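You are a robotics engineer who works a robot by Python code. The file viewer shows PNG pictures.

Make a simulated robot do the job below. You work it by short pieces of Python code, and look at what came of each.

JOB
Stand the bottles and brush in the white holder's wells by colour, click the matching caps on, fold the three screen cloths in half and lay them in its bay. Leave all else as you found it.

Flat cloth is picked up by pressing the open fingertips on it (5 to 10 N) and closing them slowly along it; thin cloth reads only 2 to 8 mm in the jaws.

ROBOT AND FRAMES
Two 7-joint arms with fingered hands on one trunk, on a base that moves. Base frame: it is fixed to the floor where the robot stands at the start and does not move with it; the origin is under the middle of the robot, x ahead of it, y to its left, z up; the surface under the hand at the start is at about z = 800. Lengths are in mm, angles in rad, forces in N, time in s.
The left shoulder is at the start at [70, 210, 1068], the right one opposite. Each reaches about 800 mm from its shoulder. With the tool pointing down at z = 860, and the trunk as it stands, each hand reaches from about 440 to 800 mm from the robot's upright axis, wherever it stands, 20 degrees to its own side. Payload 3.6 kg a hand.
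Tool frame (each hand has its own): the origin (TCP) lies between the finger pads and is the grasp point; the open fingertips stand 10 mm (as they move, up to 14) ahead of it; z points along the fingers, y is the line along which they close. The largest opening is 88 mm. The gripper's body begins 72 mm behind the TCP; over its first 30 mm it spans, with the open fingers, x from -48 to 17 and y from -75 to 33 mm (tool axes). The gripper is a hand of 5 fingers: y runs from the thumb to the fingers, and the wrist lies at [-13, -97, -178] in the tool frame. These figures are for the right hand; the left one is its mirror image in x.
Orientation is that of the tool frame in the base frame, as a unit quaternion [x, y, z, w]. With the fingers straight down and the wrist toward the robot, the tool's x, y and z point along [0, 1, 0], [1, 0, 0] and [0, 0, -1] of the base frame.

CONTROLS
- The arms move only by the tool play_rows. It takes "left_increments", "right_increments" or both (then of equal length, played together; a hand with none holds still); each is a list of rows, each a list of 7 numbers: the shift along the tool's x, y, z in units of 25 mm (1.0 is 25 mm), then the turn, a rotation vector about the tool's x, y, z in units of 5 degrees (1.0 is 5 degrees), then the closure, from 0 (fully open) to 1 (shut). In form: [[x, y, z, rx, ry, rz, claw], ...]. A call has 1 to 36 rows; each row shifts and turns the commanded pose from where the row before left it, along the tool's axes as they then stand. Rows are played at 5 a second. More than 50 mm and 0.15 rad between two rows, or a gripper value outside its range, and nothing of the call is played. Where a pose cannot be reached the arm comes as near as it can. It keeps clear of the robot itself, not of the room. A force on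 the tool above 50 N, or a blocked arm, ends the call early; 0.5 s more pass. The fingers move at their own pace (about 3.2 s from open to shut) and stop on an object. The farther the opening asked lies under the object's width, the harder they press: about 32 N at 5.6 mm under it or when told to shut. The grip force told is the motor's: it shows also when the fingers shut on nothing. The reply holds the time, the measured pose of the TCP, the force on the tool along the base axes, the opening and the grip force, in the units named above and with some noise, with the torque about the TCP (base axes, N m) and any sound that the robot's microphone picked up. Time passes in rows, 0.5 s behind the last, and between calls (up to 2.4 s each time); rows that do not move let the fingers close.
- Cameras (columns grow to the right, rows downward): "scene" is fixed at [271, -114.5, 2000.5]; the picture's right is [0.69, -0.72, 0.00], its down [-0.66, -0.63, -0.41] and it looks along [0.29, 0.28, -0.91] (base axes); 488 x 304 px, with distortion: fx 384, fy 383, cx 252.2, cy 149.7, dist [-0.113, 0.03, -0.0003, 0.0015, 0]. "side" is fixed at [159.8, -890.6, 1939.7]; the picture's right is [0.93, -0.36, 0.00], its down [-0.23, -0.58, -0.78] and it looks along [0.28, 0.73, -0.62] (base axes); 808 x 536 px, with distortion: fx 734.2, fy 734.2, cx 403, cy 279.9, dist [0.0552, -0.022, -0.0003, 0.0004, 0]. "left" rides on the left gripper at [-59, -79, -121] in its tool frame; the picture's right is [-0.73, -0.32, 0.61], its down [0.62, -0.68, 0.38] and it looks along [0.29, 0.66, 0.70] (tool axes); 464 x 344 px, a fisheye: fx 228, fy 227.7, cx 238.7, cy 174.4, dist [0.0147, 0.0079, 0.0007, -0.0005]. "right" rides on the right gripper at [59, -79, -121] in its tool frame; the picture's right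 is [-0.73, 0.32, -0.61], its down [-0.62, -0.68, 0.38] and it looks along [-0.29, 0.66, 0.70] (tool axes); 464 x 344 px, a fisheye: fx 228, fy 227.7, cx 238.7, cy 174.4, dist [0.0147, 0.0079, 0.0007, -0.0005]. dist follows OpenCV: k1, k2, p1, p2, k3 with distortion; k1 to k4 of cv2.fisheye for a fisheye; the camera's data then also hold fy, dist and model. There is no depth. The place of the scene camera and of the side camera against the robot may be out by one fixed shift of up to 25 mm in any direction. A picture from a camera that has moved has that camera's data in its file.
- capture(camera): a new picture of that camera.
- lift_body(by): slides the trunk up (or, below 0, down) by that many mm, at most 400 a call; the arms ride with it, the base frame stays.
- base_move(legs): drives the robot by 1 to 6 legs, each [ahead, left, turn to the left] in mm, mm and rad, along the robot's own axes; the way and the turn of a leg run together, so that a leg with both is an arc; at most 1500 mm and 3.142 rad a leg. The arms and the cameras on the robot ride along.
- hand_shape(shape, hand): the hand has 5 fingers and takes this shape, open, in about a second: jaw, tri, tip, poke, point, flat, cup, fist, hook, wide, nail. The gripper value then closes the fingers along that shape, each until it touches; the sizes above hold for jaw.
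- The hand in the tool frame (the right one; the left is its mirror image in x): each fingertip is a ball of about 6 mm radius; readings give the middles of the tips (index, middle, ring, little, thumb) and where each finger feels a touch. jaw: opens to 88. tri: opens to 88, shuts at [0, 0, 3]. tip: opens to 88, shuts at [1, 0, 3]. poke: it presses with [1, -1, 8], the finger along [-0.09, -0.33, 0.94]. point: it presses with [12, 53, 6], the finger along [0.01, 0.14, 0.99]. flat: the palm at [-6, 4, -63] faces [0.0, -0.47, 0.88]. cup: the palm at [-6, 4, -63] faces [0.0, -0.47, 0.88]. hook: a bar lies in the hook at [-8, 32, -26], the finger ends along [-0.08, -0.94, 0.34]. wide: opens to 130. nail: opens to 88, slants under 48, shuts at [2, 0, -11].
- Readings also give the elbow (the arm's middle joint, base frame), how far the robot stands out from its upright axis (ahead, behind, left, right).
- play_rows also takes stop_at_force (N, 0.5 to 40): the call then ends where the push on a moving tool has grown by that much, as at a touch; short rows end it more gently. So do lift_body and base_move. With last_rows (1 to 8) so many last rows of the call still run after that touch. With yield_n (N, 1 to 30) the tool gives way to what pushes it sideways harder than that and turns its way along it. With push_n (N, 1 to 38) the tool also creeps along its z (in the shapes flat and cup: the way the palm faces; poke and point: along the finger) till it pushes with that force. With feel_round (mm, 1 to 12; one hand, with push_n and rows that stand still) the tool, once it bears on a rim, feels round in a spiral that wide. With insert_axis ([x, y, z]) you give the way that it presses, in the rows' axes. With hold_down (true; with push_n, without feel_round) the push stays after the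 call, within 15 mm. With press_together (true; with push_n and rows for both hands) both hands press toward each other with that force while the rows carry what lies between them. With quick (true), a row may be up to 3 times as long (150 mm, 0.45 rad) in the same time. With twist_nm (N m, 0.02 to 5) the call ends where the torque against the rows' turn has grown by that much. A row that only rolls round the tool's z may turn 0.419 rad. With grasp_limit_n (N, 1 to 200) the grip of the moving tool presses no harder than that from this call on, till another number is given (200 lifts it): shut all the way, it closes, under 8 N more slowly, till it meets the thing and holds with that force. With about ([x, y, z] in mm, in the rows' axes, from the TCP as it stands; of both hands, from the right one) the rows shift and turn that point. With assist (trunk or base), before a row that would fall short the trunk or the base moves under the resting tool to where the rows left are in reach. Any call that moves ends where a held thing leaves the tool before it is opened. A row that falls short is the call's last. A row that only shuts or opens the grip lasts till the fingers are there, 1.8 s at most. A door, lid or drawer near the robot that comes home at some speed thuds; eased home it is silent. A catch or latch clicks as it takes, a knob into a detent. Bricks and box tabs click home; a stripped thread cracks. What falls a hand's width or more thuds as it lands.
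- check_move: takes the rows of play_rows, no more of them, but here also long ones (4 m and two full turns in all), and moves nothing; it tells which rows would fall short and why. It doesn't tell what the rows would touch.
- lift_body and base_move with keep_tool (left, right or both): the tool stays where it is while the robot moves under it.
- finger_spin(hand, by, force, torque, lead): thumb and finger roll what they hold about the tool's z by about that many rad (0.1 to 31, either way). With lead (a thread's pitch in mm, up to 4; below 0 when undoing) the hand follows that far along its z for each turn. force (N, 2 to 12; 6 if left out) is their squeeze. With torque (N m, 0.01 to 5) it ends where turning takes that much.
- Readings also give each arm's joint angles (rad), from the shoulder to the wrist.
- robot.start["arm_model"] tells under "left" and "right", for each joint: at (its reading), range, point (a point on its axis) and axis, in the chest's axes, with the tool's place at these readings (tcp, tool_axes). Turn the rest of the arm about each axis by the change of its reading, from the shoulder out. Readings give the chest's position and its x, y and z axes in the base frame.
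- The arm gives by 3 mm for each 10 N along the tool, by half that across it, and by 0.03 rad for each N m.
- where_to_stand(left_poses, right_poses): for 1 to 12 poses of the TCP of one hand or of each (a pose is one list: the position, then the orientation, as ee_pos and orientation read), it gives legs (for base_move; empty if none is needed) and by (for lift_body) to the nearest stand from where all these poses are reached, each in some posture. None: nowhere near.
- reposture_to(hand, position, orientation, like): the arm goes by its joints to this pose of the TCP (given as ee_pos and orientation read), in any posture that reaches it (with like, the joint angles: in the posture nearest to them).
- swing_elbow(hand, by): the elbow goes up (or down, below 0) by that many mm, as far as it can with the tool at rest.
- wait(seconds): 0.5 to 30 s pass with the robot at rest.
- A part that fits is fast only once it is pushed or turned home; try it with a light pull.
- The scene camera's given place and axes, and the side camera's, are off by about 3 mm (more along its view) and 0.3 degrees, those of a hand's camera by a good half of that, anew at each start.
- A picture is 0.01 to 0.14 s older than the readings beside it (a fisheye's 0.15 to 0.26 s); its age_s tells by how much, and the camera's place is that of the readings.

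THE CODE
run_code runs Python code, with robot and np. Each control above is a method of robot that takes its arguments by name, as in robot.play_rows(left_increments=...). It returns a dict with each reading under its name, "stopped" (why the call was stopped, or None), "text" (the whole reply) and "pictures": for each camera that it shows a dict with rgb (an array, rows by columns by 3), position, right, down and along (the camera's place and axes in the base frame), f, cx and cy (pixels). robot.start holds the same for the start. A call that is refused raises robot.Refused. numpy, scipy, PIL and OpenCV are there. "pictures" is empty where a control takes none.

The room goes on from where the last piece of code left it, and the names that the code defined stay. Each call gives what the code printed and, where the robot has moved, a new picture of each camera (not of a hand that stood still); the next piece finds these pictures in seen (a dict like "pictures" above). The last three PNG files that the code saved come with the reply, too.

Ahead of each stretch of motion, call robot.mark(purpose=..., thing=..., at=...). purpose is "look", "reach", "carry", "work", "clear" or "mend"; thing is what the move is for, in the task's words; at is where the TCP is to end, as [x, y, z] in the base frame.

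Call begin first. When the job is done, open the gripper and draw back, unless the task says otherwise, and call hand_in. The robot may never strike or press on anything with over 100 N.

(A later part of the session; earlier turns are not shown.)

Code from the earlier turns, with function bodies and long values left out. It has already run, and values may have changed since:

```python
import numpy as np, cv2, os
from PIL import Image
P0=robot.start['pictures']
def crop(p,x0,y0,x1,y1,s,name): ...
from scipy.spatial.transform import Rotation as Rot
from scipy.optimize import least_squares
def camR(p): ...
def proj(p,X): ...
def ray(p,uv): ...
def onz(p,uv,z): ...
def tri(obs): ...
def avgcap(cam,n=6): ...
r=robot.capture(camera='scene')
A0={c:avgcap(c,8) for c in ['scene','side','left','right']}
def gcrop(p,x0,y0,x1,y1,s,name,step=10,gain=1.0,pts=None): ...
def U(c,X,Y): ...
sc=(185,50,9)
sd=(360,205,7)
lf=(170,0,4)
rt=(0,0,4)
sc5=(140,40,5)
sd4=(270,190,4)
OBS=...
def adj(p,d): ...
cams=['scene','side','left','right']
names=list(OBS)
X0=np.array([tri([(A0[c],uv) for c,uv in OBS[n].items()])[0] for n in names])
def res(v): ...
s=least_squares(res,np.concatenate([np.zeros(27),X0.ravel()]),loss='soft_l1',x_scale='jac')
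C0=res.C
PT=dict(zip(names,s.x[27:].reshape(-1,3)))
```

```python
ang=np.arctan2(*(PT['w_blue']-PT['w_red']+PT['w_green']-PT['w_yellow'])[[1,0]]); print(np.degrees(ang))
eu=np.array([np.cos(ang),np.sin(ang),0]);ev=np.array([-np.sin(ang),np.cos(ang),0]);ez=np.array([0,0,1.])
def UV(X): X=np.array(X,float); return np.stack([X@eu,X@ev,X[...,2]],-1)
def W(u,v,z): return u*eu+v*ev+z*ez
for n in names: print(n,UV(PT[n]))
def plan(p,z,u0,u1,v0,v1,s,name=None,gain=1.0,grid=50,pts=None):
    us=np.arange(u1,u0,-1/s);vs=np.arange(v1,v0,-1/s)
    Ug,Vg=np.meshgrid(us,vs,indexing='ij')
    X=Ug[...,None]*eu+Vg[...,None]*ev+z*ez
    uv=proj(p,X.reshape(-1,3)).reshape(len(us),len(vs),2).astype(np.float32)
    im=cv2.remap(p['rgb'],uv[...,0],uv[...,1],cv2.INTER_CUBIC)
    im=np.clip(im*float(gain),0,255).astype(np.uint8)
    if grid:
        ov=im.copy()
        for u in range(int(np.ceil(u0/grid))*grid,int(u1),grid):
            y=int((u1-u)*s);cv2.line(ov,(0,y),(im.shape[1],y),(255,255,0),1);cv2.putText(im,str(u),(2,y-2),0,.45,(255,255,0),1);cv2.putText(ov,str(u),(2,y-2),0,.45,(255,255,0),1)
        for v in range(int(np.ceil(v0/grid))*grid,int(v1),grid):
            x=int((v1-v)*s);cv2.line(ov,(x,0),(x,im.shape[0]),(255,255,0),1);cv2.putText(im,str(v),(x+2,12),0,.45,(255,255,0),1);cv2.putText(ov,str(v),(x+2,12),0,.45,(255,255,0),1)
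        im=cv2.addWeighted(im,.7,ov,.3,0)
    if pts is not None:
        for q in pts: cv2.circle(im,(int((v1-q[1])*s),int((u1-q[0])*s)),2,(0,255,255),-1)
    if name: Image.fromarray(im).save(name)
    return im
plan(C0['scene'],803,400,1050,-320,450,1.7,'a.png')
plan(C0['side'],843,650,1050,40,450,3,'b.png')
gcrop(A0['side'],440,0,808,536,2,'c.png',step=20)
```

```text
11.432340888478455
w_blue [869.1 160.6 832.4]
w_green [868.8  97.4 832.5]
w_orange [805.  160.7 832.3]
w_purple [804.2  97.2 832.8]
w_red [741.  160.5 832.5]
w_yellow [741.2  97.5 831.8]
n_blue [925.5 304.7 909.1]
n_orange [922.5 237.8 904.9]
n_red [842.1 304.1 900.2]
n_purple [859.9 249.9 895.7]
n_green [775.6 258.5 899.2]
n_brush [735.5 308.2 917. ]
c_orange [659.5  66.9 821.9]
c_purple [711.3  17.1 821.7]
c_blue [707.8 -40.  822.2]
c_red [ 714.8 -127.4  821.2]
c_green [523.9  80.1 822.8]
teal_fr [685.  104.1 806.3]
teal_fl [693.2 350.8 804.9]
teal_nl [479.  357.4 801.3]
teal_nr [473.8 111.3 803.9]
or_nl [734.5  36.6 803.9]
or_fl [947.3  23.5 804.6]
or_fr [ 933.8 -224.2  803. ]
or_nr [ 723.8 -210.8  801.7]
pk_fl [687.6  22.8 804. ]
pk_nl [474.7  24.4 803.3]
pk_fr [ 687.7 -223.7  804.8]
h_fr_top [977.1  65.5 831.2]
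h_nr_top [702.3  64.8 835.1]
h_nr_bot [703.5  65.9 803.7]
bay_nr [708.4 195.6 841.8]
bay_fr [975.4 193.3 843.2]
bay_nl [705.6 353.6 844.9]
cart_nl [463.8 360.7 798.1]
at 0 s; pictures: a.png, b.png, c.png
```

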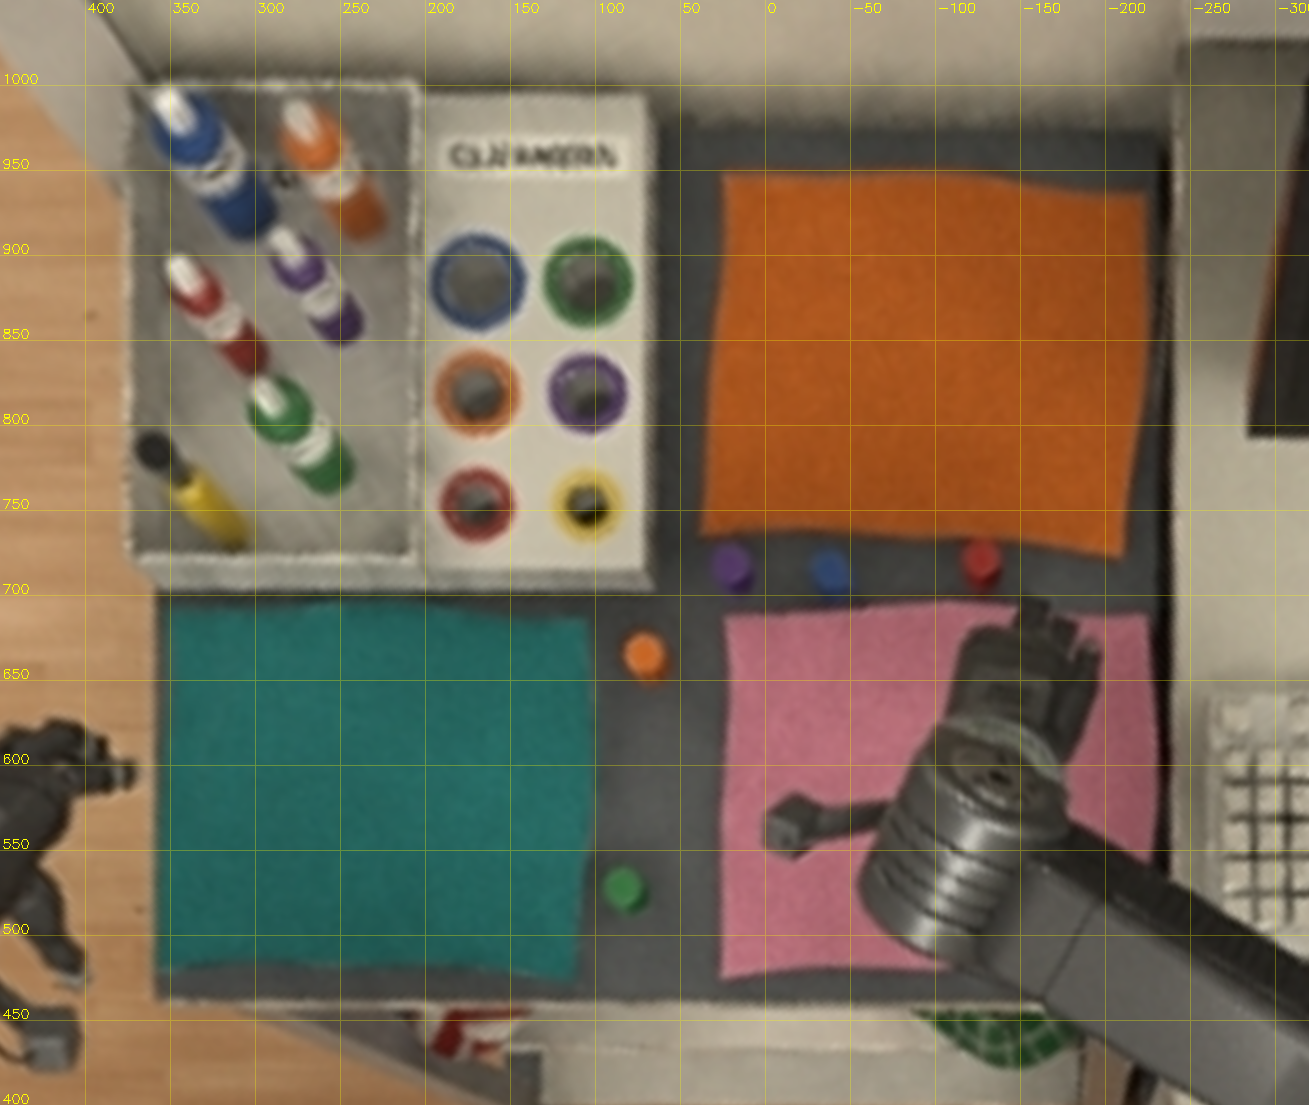

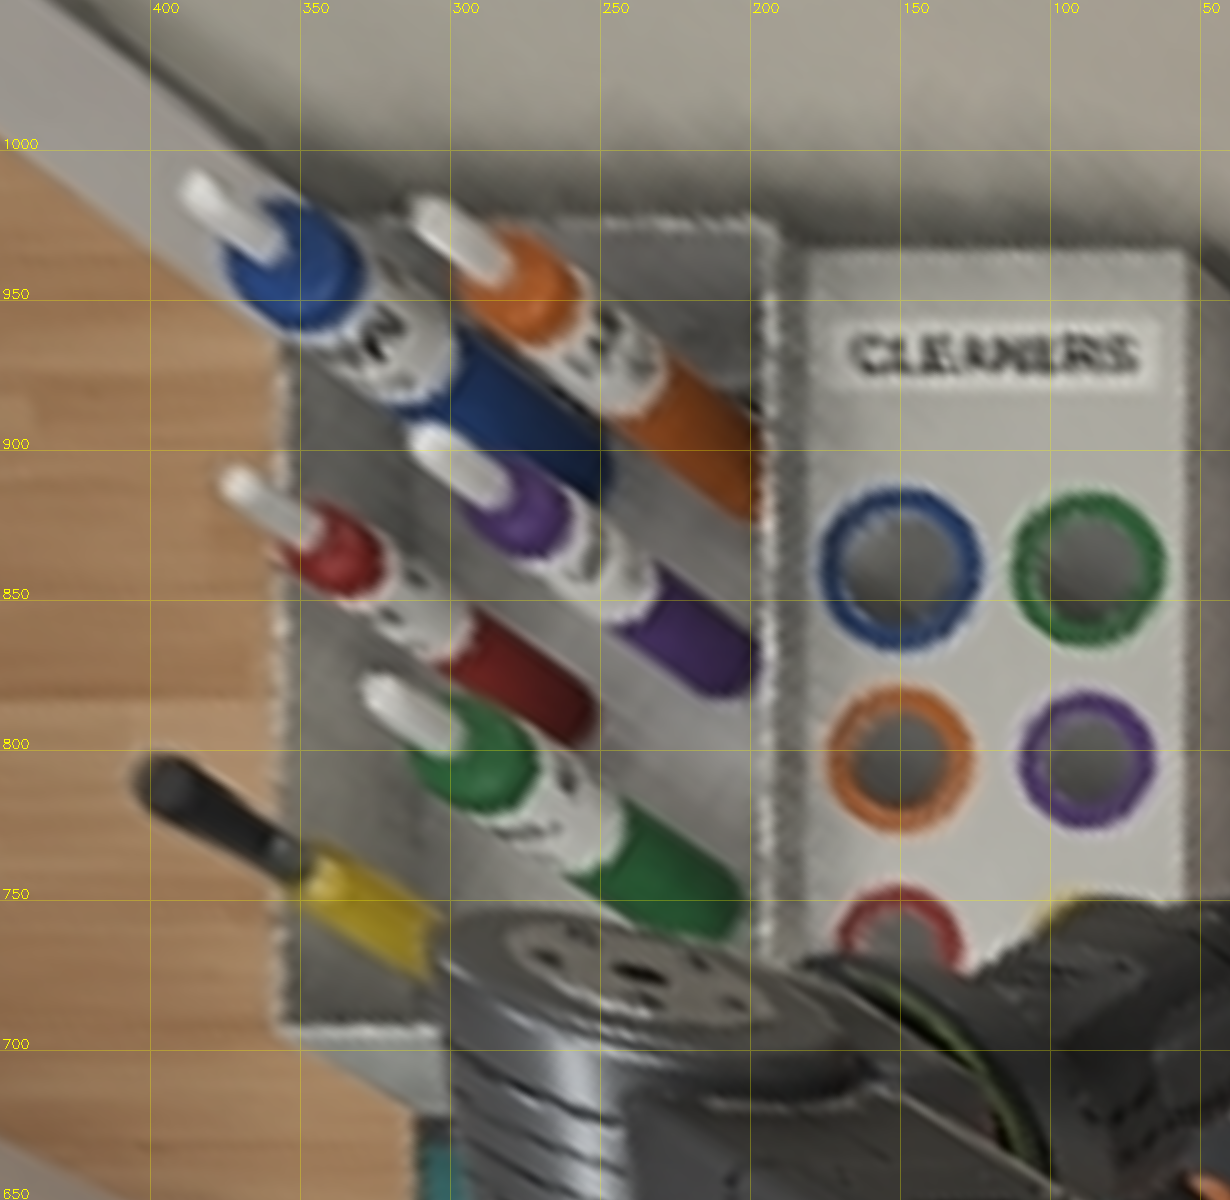

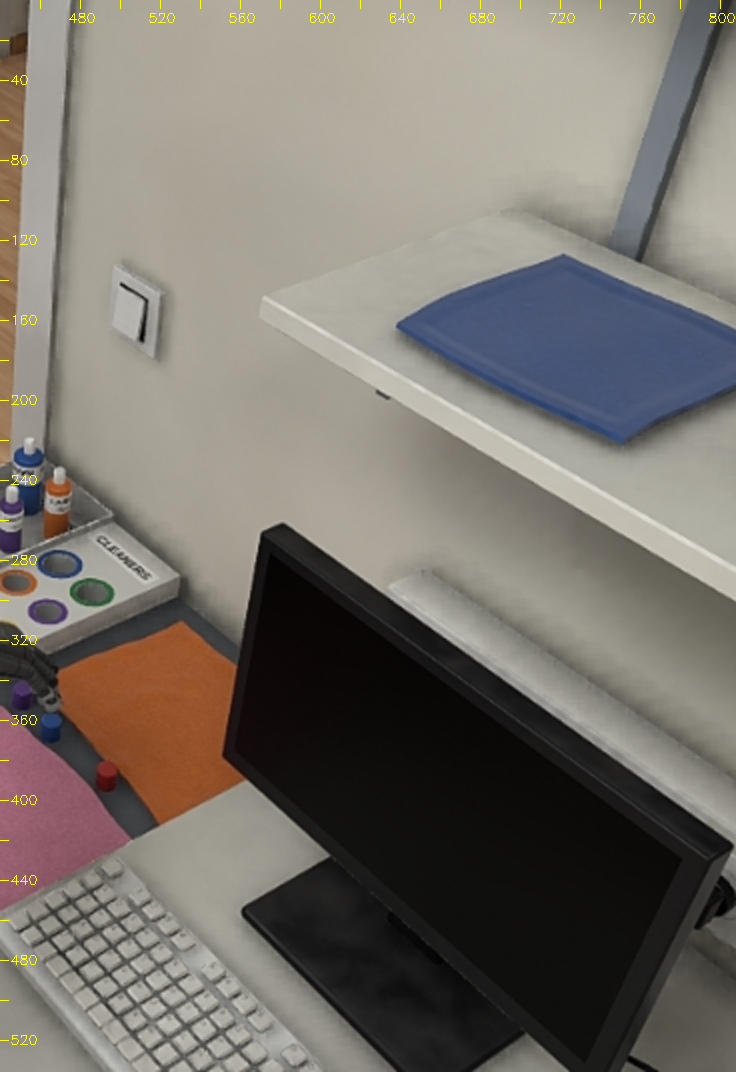

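```python
gcrop(A0['side'],0,130,460,536,3,'a.png',step=20,gain=1.5)
gcrop(A0['scene'],0,0,488,304,3,'b.png',step=20,gain=1.3)
gcrop(A0['right'],0,0,464,344,3,'c.png',step=20,gain=1.6)
```

```text
at 0 s; pictures: a.png, b.png, c.png
```

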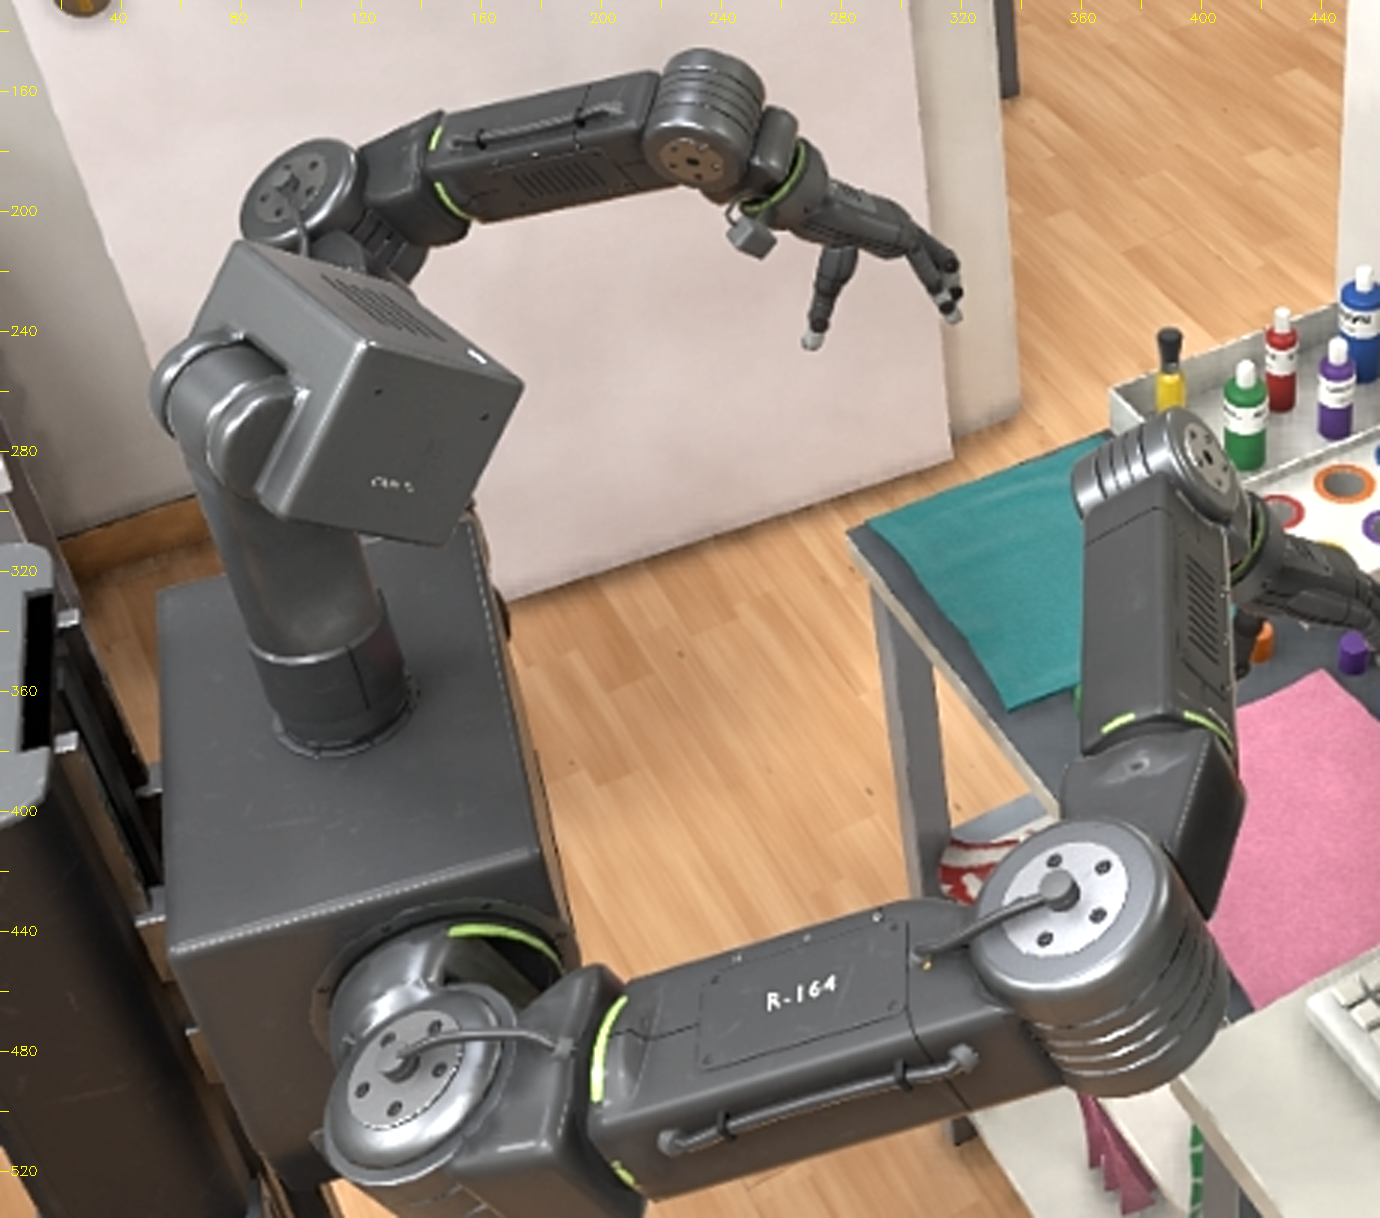

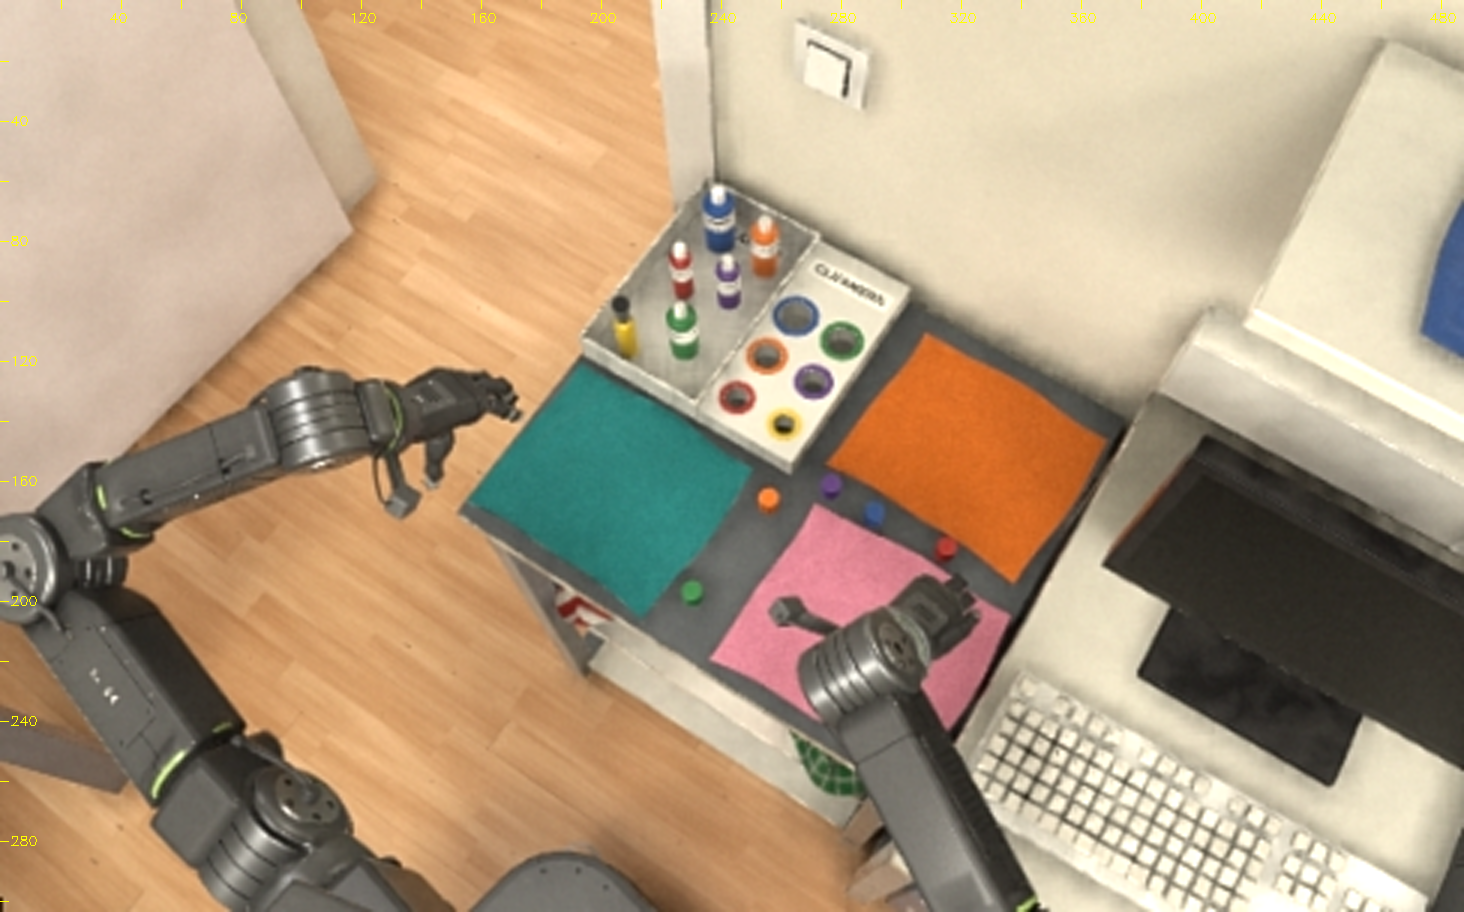

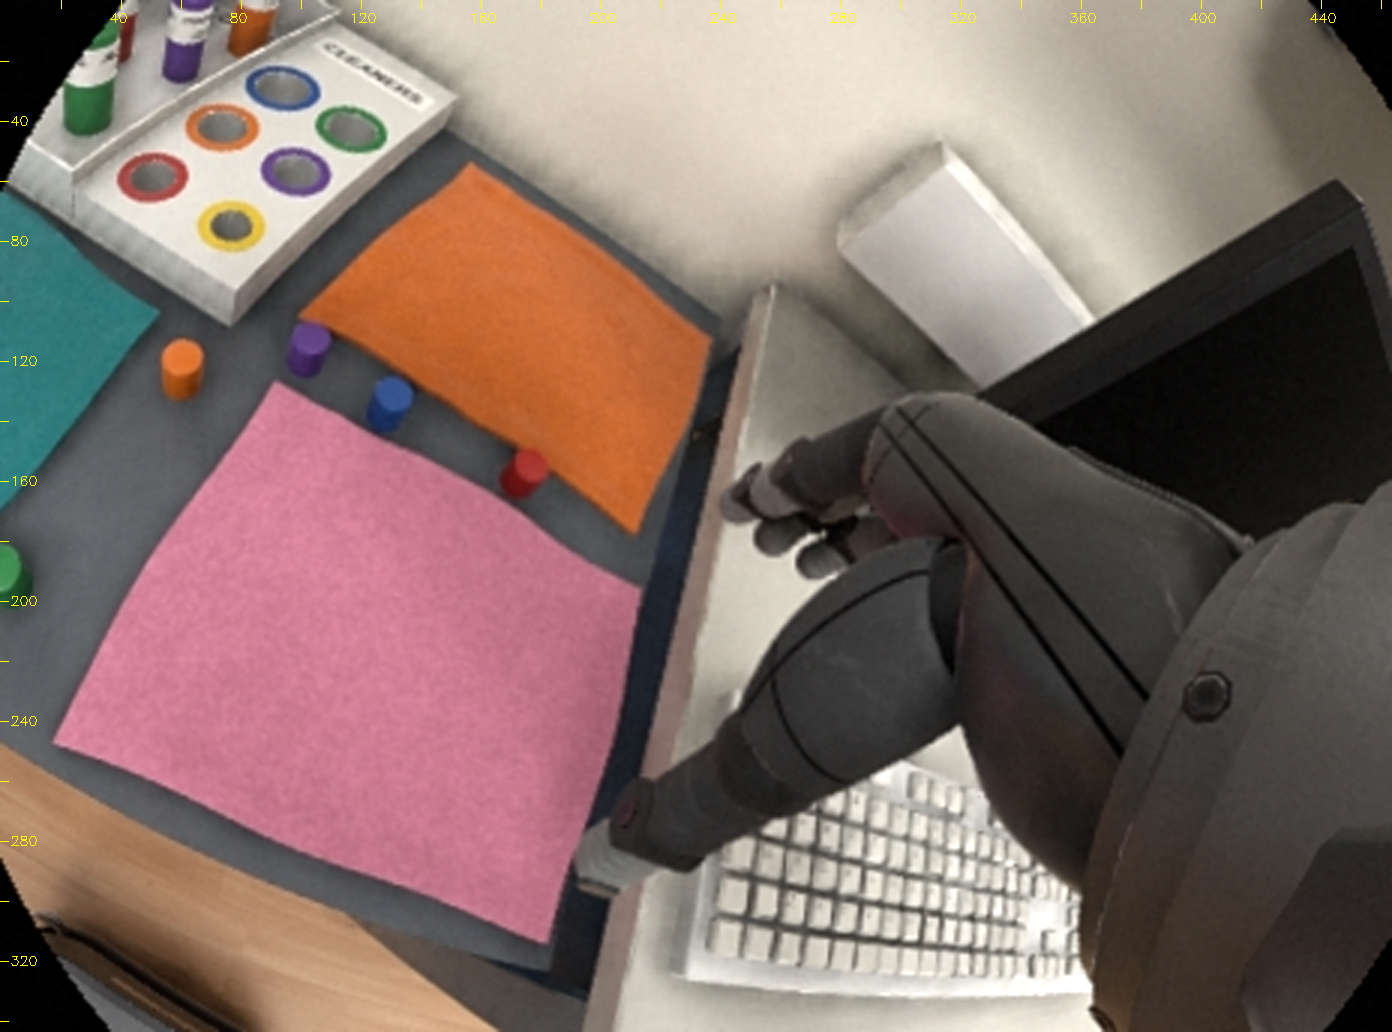

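```python
s3=(0,0,3);d3=(0,130,3);d2=(440,0,2)
def T(**k):
    X,r=tri([(C0[c],uv) for c,uv in k.items()]); return UV(X),np.abs(r).max().round(1)
print('mon bl',T(scene=U(s3,1104,565),side=U(d2,223,752)))
print('mon tl',T(scene=U(s3,1203,437),side=U(d2,262,533),right=U(s3,1363,203)))
print('mon tl b',T(side=U(d2,262,533),right=U(s3,1363,203)), T(side=U(d2,283,524),right=U(s3,1337,180)))
print('mon base',T(scene=U(s3,1139,675),side=U(d2,242,912)))
print('shelf near',T(scene=U(s3,1253,313),side=U(d2,262,297)))
print('shelf far',T(scene=U(s3,1388,40),side=U(d2,510,207)))
print('switch',T(scene=U(s3,800,20),side=U(d2,114,264)),T(scene=U(s3,863,109),side=U(d2,155,357)))
print('kbd',T(scene=U(s3,1022,674),side=U(sd4,915,955)))
print('desk far left',T(scene=U(s3,1133,425),right=U(s3,774,284)))
for z in (880,900,920): print('desk near left',z,UV(onz(C0['side'],U(d3,1171,1080),z)),UV(onz(C0['side'],U(d2,245,782),z)))
print('base rim',onz(C0['scene'],[U(s3,470,910),U(s3,520,865),U(s3,580,853),U(s3,620,875),U(s3,650,910)],250))
print('base rim',onz(C0['left'],[U(lf,1176,1020),U(lf,1100,1085),U(lf,1070,1140),U(lf,1075,1200)],250))
print('cart leg',UV(onz(C0['scene'],[U(s3,585,678)],0)))
print('door',UV(onz(C0['scene'],[U(s3,353,232),U(s3,135,445)],10)))

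AM=robot.start['arm_model']
def fk(hand,q,full=False):
    m=AM[hand];R=np.eye(3);t=np.zeros(3);P=[];Ax=[]
    for i in range(7):
        p=np.array(m['point'][i]);a=np.array(m['axis'][i]);a=a/np.linalg.norm(a)
        P.append(R@p+t);Ax.append(R@a)
        Ri=Rot.from_rotvec(a*(q[i]-m['at'][i])).as_matrix()
        t=t+R@(p-Ri@p);R=R@Ri
    pos=R@np.array(m['tcp'])+t;Rt=R@np.array(m['tool_axes']).T
    return (pos,Rt,np.array(P),np.array(Ax)) if full else (pos,Rt)
def ik(hand,pos,R,q0,it=150,mg=0.03):
    q=np.array(q0,float);rg=np.array(AM[hand]['range']);lo=rg[:,0]+mg;hi=rg[:,1]-mg
    def f(q):
        p,Rt=fk(hand,q);return np.concatenate([p-pos,200*Rot.from_matrix(Rt@R.T).as_rotvec(),0.3*(q-q0)])
    def J(q):
        p,Rt,P,Ax=fk(hand,q,True);return np.vstack([np.cross(Ax,p-P).T,200*Ax.T,0.3*np.eye(7)])
    s=least_squares(f,np.clip(q,lo+1e-4,hi-1e-4),J,bounds=(lo,hi),max_nfev=it)
    return s.x,np.linalg.norm(s.fun[:6])
def Rdown(yaw=0,pitch=0,roll=0,base=None):
    # yaw (deg) of tool y from cart u, + to the left; pitch + : fingers point forward ; roll about tool y
    a=(ang if base is None else base)+np.radians(yaw)
    R0=np.array([[0,1,0],[1,0,0],[0,0,-1.]]).T
    return Rot.from_euler('z',a).as_matrix()@R0@Rot.from_euler('x',-np.radians(pitch)).as_matrix()@Rot.from_euler('y',np.radians(roll)).as_matrix()
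print(Rdown(0,20,base=0))
for yaw in (0,-45,-90,45):
  for dz in (-210,):
    print('left yaw',yaw,'dz',dz)
    for x in range(300,851,50):
        print(x,' '.join('%3d'%min(999,ik('left',np.array([x,y,dz]),Rdown(yaw,base=0),np.array(AM['left']['at']),60)[1]) for y in range(400,-301,-100)))
```

```text
mon bl (array([ 720.5, -271.3,  968.7]), np.float64(0.0))
mon tl (array([ 726.6, -271. , 1220.2]), np.float64(5.3))
mon tl b (array([ 722.7, -269.9, 1218.5]), np.float64(0.1)) (array([ 744.8, -270.8, 1218.4]), np.float64(0.2))
mon base (array([ 677.8, -362.1,  867.3]), np.float64(0.2))
shelf near (array([ 712.1, -239.6, 1419.9]), np.float64(0.3))
shelf far (array([ 976.5, -240. , 1420.7]), np.float64(0.2))
switch (array([ 983.9,  239.1, 1164. ]), np.float64(0.5)) (array([ 987.2,  160.4, 1080.6]), np.float64(0.0))
kbd (array([ 615.1, -259.8,  879.2]), np.float64(0.6))
desk far left (array([ 929.4, -227.2,  883.2]), np.float64(3.1))
desk near left 880 [[ 377.3 -264.1  880. ]] [[ 778.  -254.6  880. ]]
desk near left 900 [[ 369.9 -276.3  900. ]] [[ 763.1 -266.9  900. ]]
desk near left 920 [[ 362.6 -288.5  920. ]] [[ 748.2 -279.3  920. ]]
base rim [[ 33.3 217.9 250. ]
 [127.8 212.7 250. ]
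 [201.7 162.1 250. ]
 [221.1  97.5 250. ]
 [217.2  31.3 250. ]]
base rim [[228.2  73.2 250. ]
 [228.9 161.9 250. ]
 [206.4 209.8 250. ]
 [158.9 233.1 250. ]]
cart leg [[476.  326.6   0. ]]
door [[ 980.4 1299.5   10. ]
 [ 362.5 1347.1   10. ]]
[[ 0.   0.9  0.3]
 [ 1.   0.   0. ]
 [ 0.   0.3 -0.9]]
left yaw 0 dz -210
300   1  54  81  58   5   0  17  69
350   0  25  45  28   0   0   3  57
400   0   0   8   0   0   0   0  49
450   0   0   0   0   0   0   0  46
500   0   0   0   0   0   0   0  50
550   0   0   0   0   0   0   0  59
600   0   0   0   0   0   0   8  73
650   0   0   0   0   0   0  30  92
700   0   0   0   0   0   9  56 114
750  15   0   0   0  13  43  86 141
800  51  33  27  33  50  79 119 171
850  90  72  67  72  89 117 154 204
left yaw -45 dz -210
300   0   3  42  51  22   0   0  12
350   0   0   9  15   0   0   0   3
400   0   0   0   0   0   0   0   0
450   0   0   0   0   0   0   0   3
500   0   0   0   0   0   0   0  12
550   0   0   0   0   0   0   0  27
600   0   0   0   0   0   0   0  47
650   0   0   0   0   0   0  16  71
700  23   0   0   0   0  13  48  99
750  56  32  19  17  27  49  82 130
800  90  68  55  54  64  86 118 164
850 125 104  93  93 103 124 156 199
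left yaw -90 dz -210
300   0   0   0   0   0   0   0   0
350   0   0   0   0   0   0   0   0
400   0   0   0   0   0   0   0   0
450   0   0   0   0   0   0   0   4
500   0   0   0   0   0   0   0  22
550   5   0   0   0   0   0   0  43
600  24   0   0   0   0   0  20  68
650  47  21   4   0   4  22  51  96
700  75  50  35  31  38  56  84 125
750 107  84  70  67  73  91 118 157
800 140 118 106 102 109 126 153 191
850 174 153 142 139 146 163 190 226
left yaw 45 dz -210
300  32  64  54  12   0  13  62 117
350   2  29  21   0   0   5  54 110
400   0  17   0   0   0   0 152 105
450   0   0   0   0   0   0 151 104
500   0   0   0   0   0   0  48 106
550   0   0   0   0   0   2  53 112
600   0   0   0   0   0  10  62 123
650   0   0   0   0   0  25  78 139
700   0   0   0   0  12  50 100 159
750  14   4   6  20  45  79 126 182
800  52  42  43  56  79 111 155 208
850  91  81  82  93 115 146 187 237
at 0 s; pictures: none, as the robot has not moved
```

```python
for z in (0,300,600,900,1100): print(z,onz(C0['scene'],[U(s3,125,790),U(s3,0,760),U(s3,0,707),U(s3,135,765)],z).round().tolist())
gcrop(A0['scene'],0,170,160,304,7,'a.png',step=20,gain=1.3)
gcrop(A0['left'],0,0,464,344,3,'b.png',step=20,gain=1.2)
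def quat(R): return Rot.from_matrix(R).as_quat().tolist()
def pose(u,v,z,yaw=0,pitch=0,roll=0): return W(u,v,z).tolist()+quat(Rdown(yaw,pitch,roll))
print(robot.where_to_stand(left_poses=[pose(925,305,875),pose(922,238,875),pose(869,97,870,-10),pose(869,97,980,-10),pose(925,305,980),pose(741,97,860,-20)],right_poses=[pose(869,160,910,10),pose(524,80,812,45),pose(715,-127,812)]))
```

```text
0 [[-310.0, 850.0, 0.0], [-450.0, 1062.0, 0.0], [-398.0, 1145.0, 0.0], [-271.0, 874.0, 0.0]]
300 [[-221.0, 705.0, 300.0], [-341.0, 885.0, 300.0], [-296.0, 956.0, 300.0], [-188.0, 725.0, 300.0]]
600 [[-133.0, 560.0, 600.0], [-231.0, 708.0, 600.0], [-195.0, 766.0, 600.0], [-106.0, 576.0, 600.0]]
900 [[-45.0, 414.0, 900.0], [-122.0, 531.0, 900.0], [-93.0, 577.0, 900.0], [-23.0, 427.0, 900.0]]
1100 [[14.0, 317.0, 1100.0], [-49.0, 413.0, 1100.0], [-25.0, 451.0, 1100.0], [32.0, 328.0, 1100.0]]
{'stopped': None, 'text': 'legs: None\nby: None', 'legs': None, 'by': None, 'pictures': {}}
at 0 s; pictures: scene, side, a.png, b.png
```

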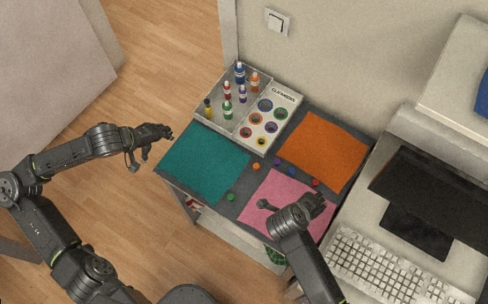

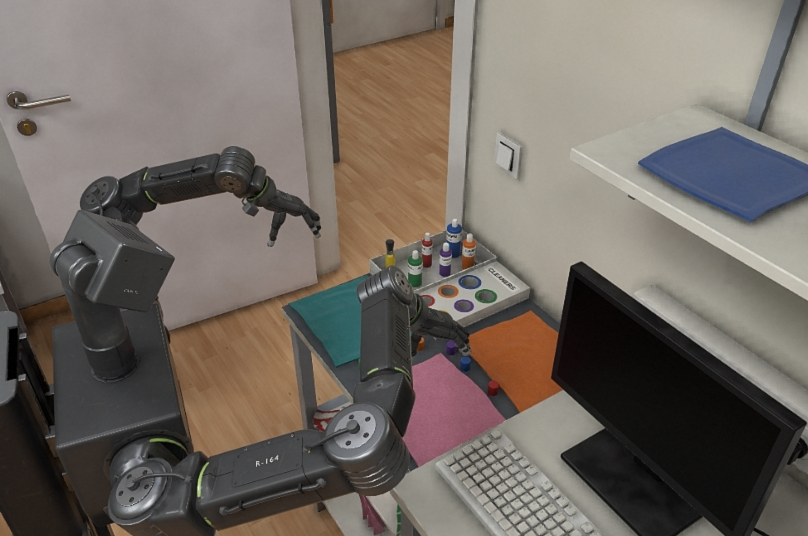

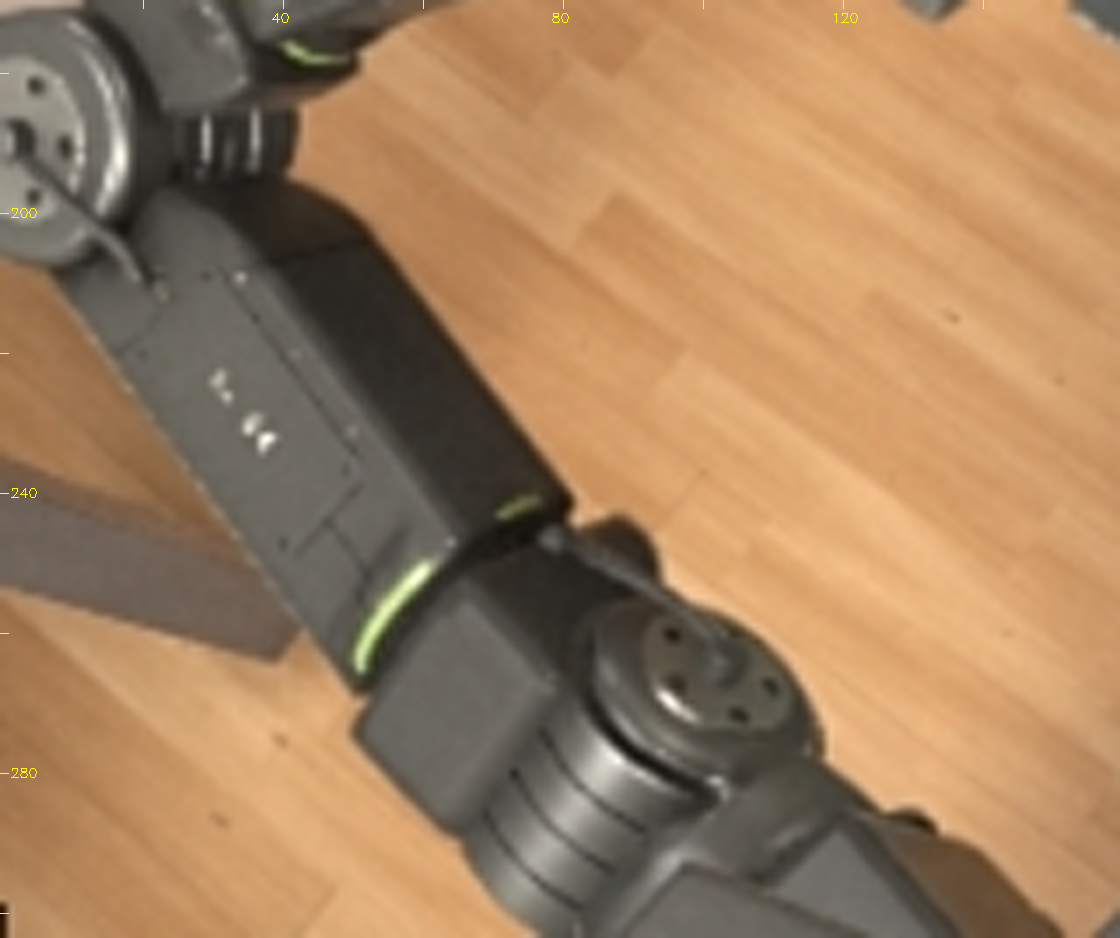

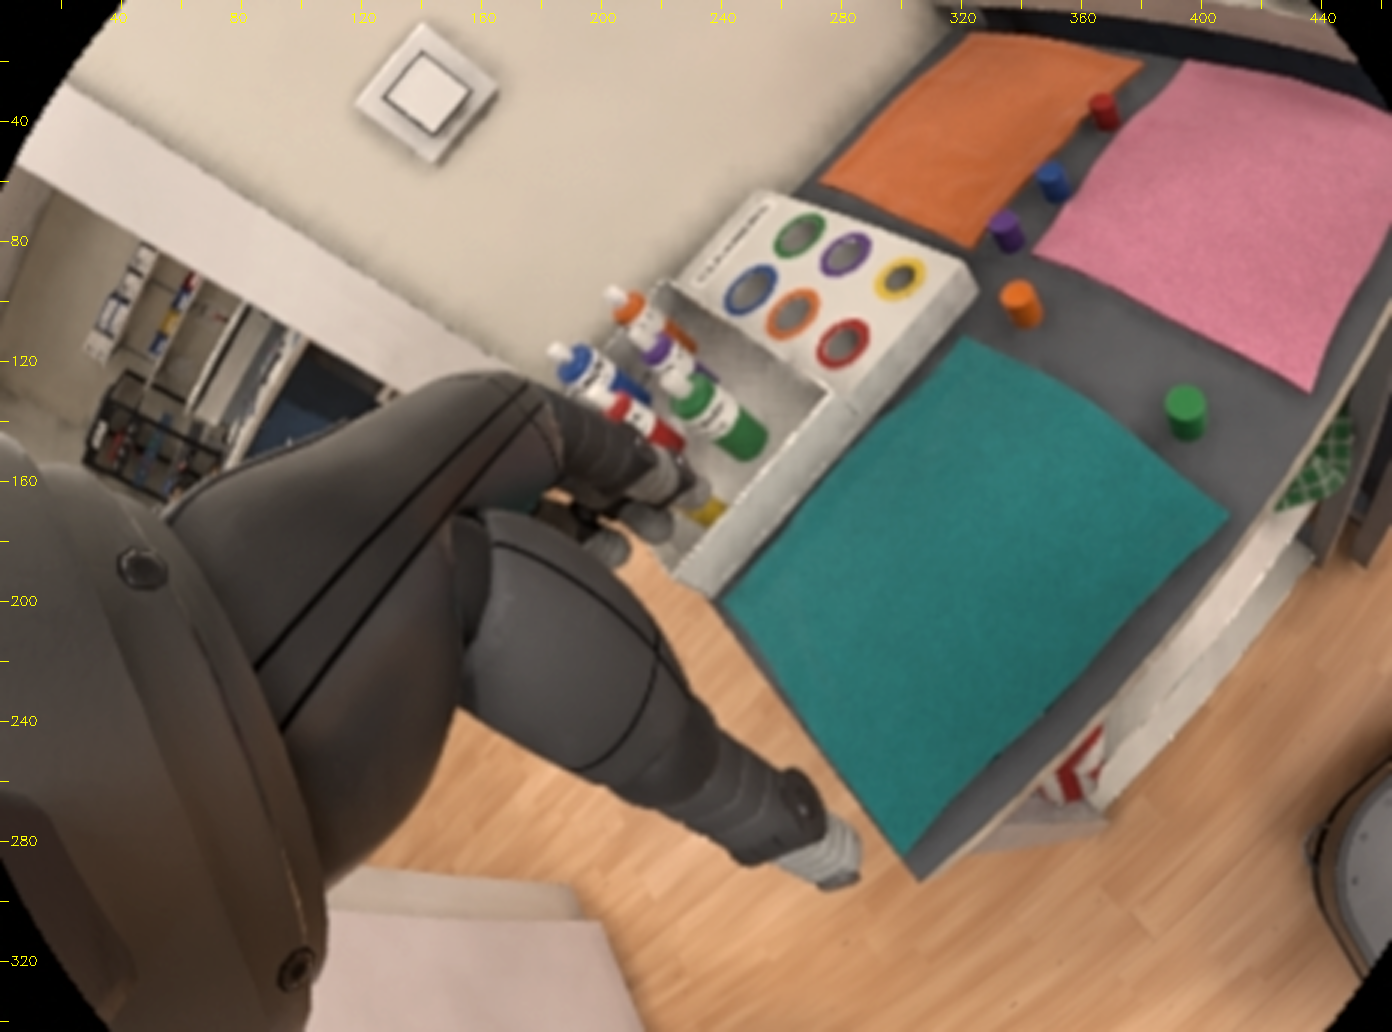

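```python
ST=dict(robot.start)
def cur(h): return np.array(ST[h+'_ee_pos'],float),Rot.from_quat(ST[h+'_orientation']).as_matrix()
def row(p0,R0,p1,R1,g):
    return (R0.T@(p1-p0)/25).tolist()+(np.degrees(Rot.from_matrix(R0.T@R1).as_rotvec())/5).tolist()+[float(g)]
def chk(h,poses):
    p,R=cur(h);rows=[]
    for p1,R1 in poses:
        rows.append(row(p,R,np.array(p1,float),R1,0));p,R=np.array(p1,float),R1
    return robot.check_move(**{h+'_increments':rows})['text']
bu,bv=190,120
for nm,h,u,v,z,yaw in [('blue','left',925,305,875,0),('blueup','left',925,305,980,0),('or','left',922,238,875,0),('wg','left',869,97,870,-10),('wgup','left',869,97,980,-10),('wy','left',741,97,860,-20),('rb','right',869,160,910,10),('cg','right',524,80,812,45),('cg','right',524,80,812,70),('cg0','right',524,80,812,0),('cr','right',715,-127,812,0)]:
    print(nm,chk(h,[([u-bu,v-bv,z],Rdown(yaw,base=0))]))
print(robot.where_to_stand(left_poses=[pose(925,305,875),pose(922,238,875),pose(869,97,870,-10),pose(869,97,980,-10),pose(925,305,980),pose(741,97,860,-20)]))
```

```text
blue left hand would fall short: row 1 (row 1: joint 1, 2 at its end (1 is at the shoulder); short by 76.0 mm and 0.0 rad; another posture of the arm reaches the last pose; with assist the robot looks for a place from which the rows are in reach)
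left fingertips at the last pose, as now bent (base frame): [[782.0, 179.0, 874.0], [783.0, 193.0, 873.0], [783.0, 207.0, 876.0], [781.0, 220.0, 892.0], [683.0, 184.0, 875.0]]
blueup left hand would fall short: row 1 (row 1: joint 1, 2 at its end (1 is at the shoulder); short by 60.0 mm and 0.0 rad; another posture of the arm reaches the last pose; with assist the robot looks for a place from which the rows are in reach)
left fingertips at the last pose, as now bent (base frame): [[782.0, 179.0, 979.0], [783.0, 193.0, 978.0], [783.0, 207.0, 981.0], [781.0, 220.0, 997.0], [683.0, 184.0, 980.0]]
or left hand would fall short: row 1 (row 1: joint 1, 2 at its end (1 is at the shoulder); short by 108.0 mm and 0.0 rad; another posture of the arm reaches the last pose; with assist the robot looks for a place from which the rows are in reach)
left fingertips at the last pose, as now bent (base frame): [[779.0, 112.0, 874.0], [780.0, 126.0, 873.0], [780.0, 140.0, 876.0], [778.0, 153.0, 892.0], [680.0, 117.0, 875.0]]
wg left hand would fall short: row 1 (row 1: joint 1, 2 at its end (1 is at the shoulder); short by 164.0 mm and 0.052 rad; the last pose is in reach with the trunk moved by -100.0 mm; with assist the robot looks for a place from which the rows are in reach)
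left fingertips at the last pose, as now bent (base frame): [[725.0, -37.0, 868.0], [728.0, -23.0, 867.0], [731.0, -10.0, 870.0], [731.0, 4.0, 886.0], [628.0, -15.0, 869.0]]
wgup left hand would fall short: row 1 (row 1: joint 1, 2 at its end (1 is at the shoulder); short by 149.0 mm and 0.052 rad; another posture of the arm reaches the last pose; with assist the robot looks for a place from which the rows are in reach)
left fingertips at the last pose, as now bent (base frame): [[725.0, -37.0, 978.0], [728.0, -23.0, 977.0], [731.0, -10.0, 980.0], [731.0, 3.0, 996.0], [628.0, -15.0, 979.0]]
wy left hand would fall short: row 1 (row 1: joint 1, 2 at its end (1 is at the shoulder); short by 97.0 mm and 0.07 rad; another posture of the arm reaches the last pose; with assist the robot looks for a place from which the rows are in reach)
left fingertips at the last pose, as now bent (base frame): [[594.0, -45.0, 858.0], [600.0, -32.0, 857.0], [604.0, -19.0, 860.0], [607.0, -6.0, 876.0], [503.0, -6.0, 859.0]]
rb every row is in reach
right fingertips at the last pose, as now bent (base frame): [[725.0, 53.0, 909.0], [729.0, 39.0, 908.0], [731.0, 25.0, 911.0], [731.0, 12.0, 927.0], [629.0, 30.0, 910.0]]
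cg right hand would fall short: row 1 (row 1: joint 4 at its end (1 is at the shoulder); short by 12.0 mm and 0.035 rad; the last pose is in reach with the trunk moved by 50.0 mm; with assist the robot looks for a place from which the rows are in reach)
right fingertips at the last pose, as now bent (base frame): [[364.0, -3.0, 810.0], [375.0, -12.0, 809.0], [385.0, -22.0, 812.0], [392.0, -33.0, 828.0], [298.0, -77.0, 811.0]]
cg every row is in reach
right fingertips at the last pose, as now bent (base frame): [[345.0, 7.0, 810.0], [359.0, 3.0, 809.0], [372.0, -2.0, 812.0], [383.0, -8.0, 829.0], [316.0, -88.0, 811.0]]
cg0 every row is in reach
right fingertips at the last pose, as now bent (base frame): [[382.0, -36.0, 810.0], [383.0, -50.0, 809.0], [383.0, -64.0, 812.0], [381.0, -77.0, 828.0], [283.0, -41.0, 811.0]]
cr every row is in reach
right fingertips at the last pose, as now bent (base frame): [[573.0, -243.0, 810.0], [574.0, -257.0, 809.0], [574.0, -271.0, 812.0], [572.0, -284.0, 828.0], [474.0, -248.0, 811.0]]
{'stopped': None, 'text': 'legs: [[150.0, 150.0, 0.0], [0.0, 0.0, -0.524]]\nby: 0.0', 'legs': [[150.0, 150.0, 0.0], [0.0, 0.0, -0.524]], 'by': 0.0, 'pictures': {}}
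at 0 s; pictures: scene, side
```

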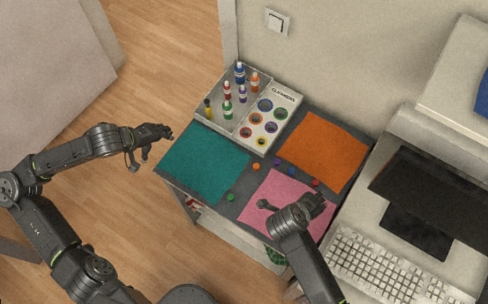

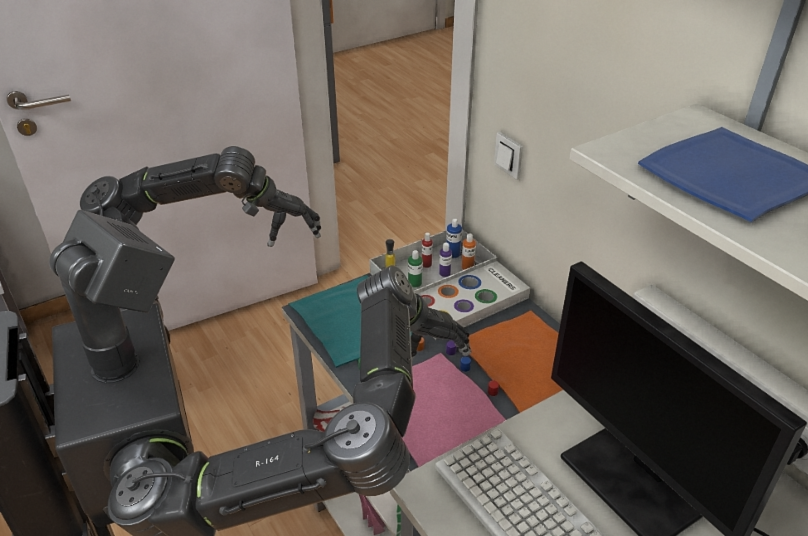

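```python
LOG=[]
def upd(r,show=True):
    for k,v in r.items():
        if k not in('pictures','text','stopped'): ST[k]=v
    LOG.append({k:v for k,v in r.items() if k!='pictures'})
    if show: print(r['text'])
    return r
x,y,hd=ST['robot x, y, heading']
tgt=W(188,120,0); th=ang-hd
d=Rot.from_euler('z',-(hd+th/2)).apply(tgt-[x,y,0])/np.sinc(th/2/np.pi)
print(d,th)
robot.mark(purpose='reach',thing='green bottle',at=W(188+420,120+373,1040).tolist())
r=upd(robot.hand_shape(shape='tri',hand='left'),False); print(r['left_fingertips'])
r=upd(robot.base_move(legs=[[d[0],d[1],th]]))
```

```text
[179.  140.9   0. ] 0.1955319897143229
[[-7.0, 49.0, 2.2], [7.4, 49.6, 2.9], [21.0, -7.4, -42.3], [31.2, -7.8, -47.7], [0.2, -50.3, 1.7]]
time: 3.5
left_ee_pos: [506.0, 605.2, 1039.4]
left_orientation: [0.635, 0.772, -0.002, 0.0]
left_force: [-0.2, -0.1, 0.4]
left_torque: [0.01, 0.0, 0.02]
left_finger_gap: 86.2
left_finger_force: 0.0
left_shape: tri
left_fingertips: [[-7.0, 49.0, 2.2], [7.4, 49.6, 2.9], [21.1, -6.3, -47.0], [32.0, -7.0, -51.1], [0.2, -50.3, 1.7]]
left_joint angles: [0.483, 1.693, -0.009, 2.142, 1.581, -1.361, 0.579]
left_elbow: [146.0, 681.0, 1114.0]
right_ee_pos: [730.3, 241.3, 1014.1]
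right_orientation: [0.635, 0.772, -0.002, 0.001]
right_force: [0.1, -0.5, -0.7]
right_torque: [0.06, -0.04, 0.04]
right_finger_gap: 87.6
right_finger_force: 0.0
right_shape: jaw
right_fingertips: [[4.9, 48.7, 2.0], [-9.2, 49.5, 2.6], [-22.9, 49.8, -0.7], [-35.4, 48.0, -16.3], [0.4, -49.5, 0.9]]
right_joint angles: [1.927, 0.412, -1.637, 1.642, -1.852, 1.414, -1.881]
right_elbow: [565.0, -74.0, 1168.0]
trunk travel left (down, up): [-604.0, 336.0]
robot x, y, heading: [168.2, 158.5, 0.197]
stands out: [630.0, 270.0, 580.0, 370.0]
chest position: [170.1, 162.1, 1067.7]
chest axes: [[0.9814, 0.192, -0.0025], [-0.192, 0.9814, -0.0014], [0.0022, 0.0019, 1.0]]
at 4 s; pictures: scene, right, left, side
```

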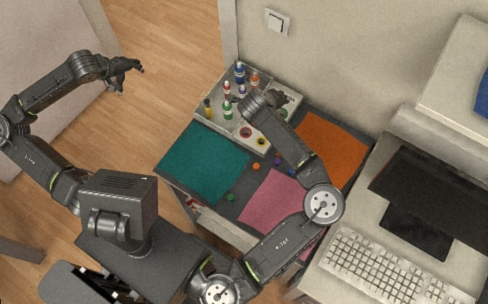

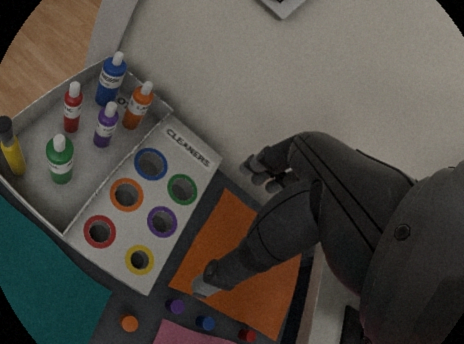

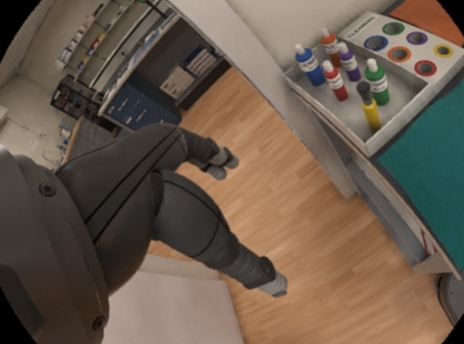

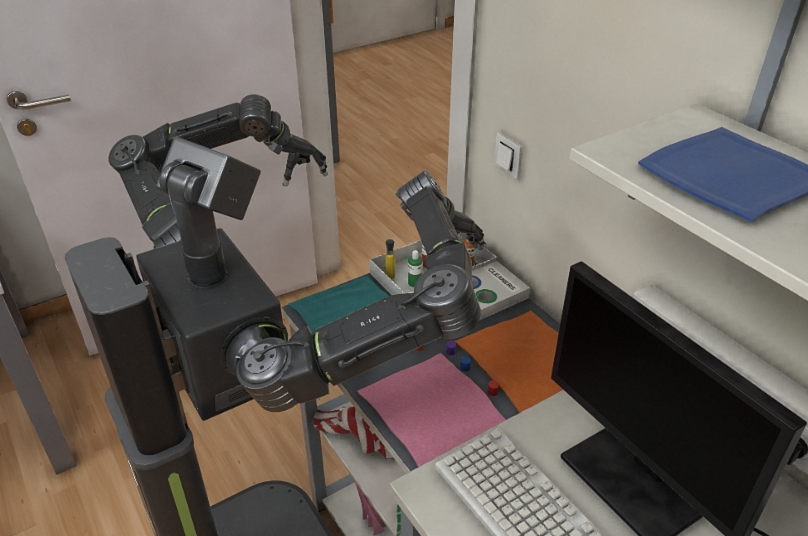

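```python
def snap(cam,n=6):
    p=avgcap(cam,n); p['cam']=cam
    if cam in('left','right'): p['tcp'],p['Rt']=cur(cam)
    return p
for c in A0: A0[c]['cam']=c
for c in('left','right'):
    A0[c]['tcp']=np.array(robot.start[c+'_ee_pos']);A0[c]['Rt']=Rot.from_quat(robot.start[c+'_orientation']).as_matrix()
A1={c:snap(c,8) for c in cams}
gcrop(A1['right'],0,40,240,344,5,'a.png',gain=1.7,pts=proj(A1['right'],np.array(list(PT.values()))))
gcrop(A1['left'],275,0,464,170,6,'b.png',gain=1.3,pts=proj(A1['left'],np.array(list(PT.values()))))
```

```text
at 4 s; pictures: a.png, b.png
```

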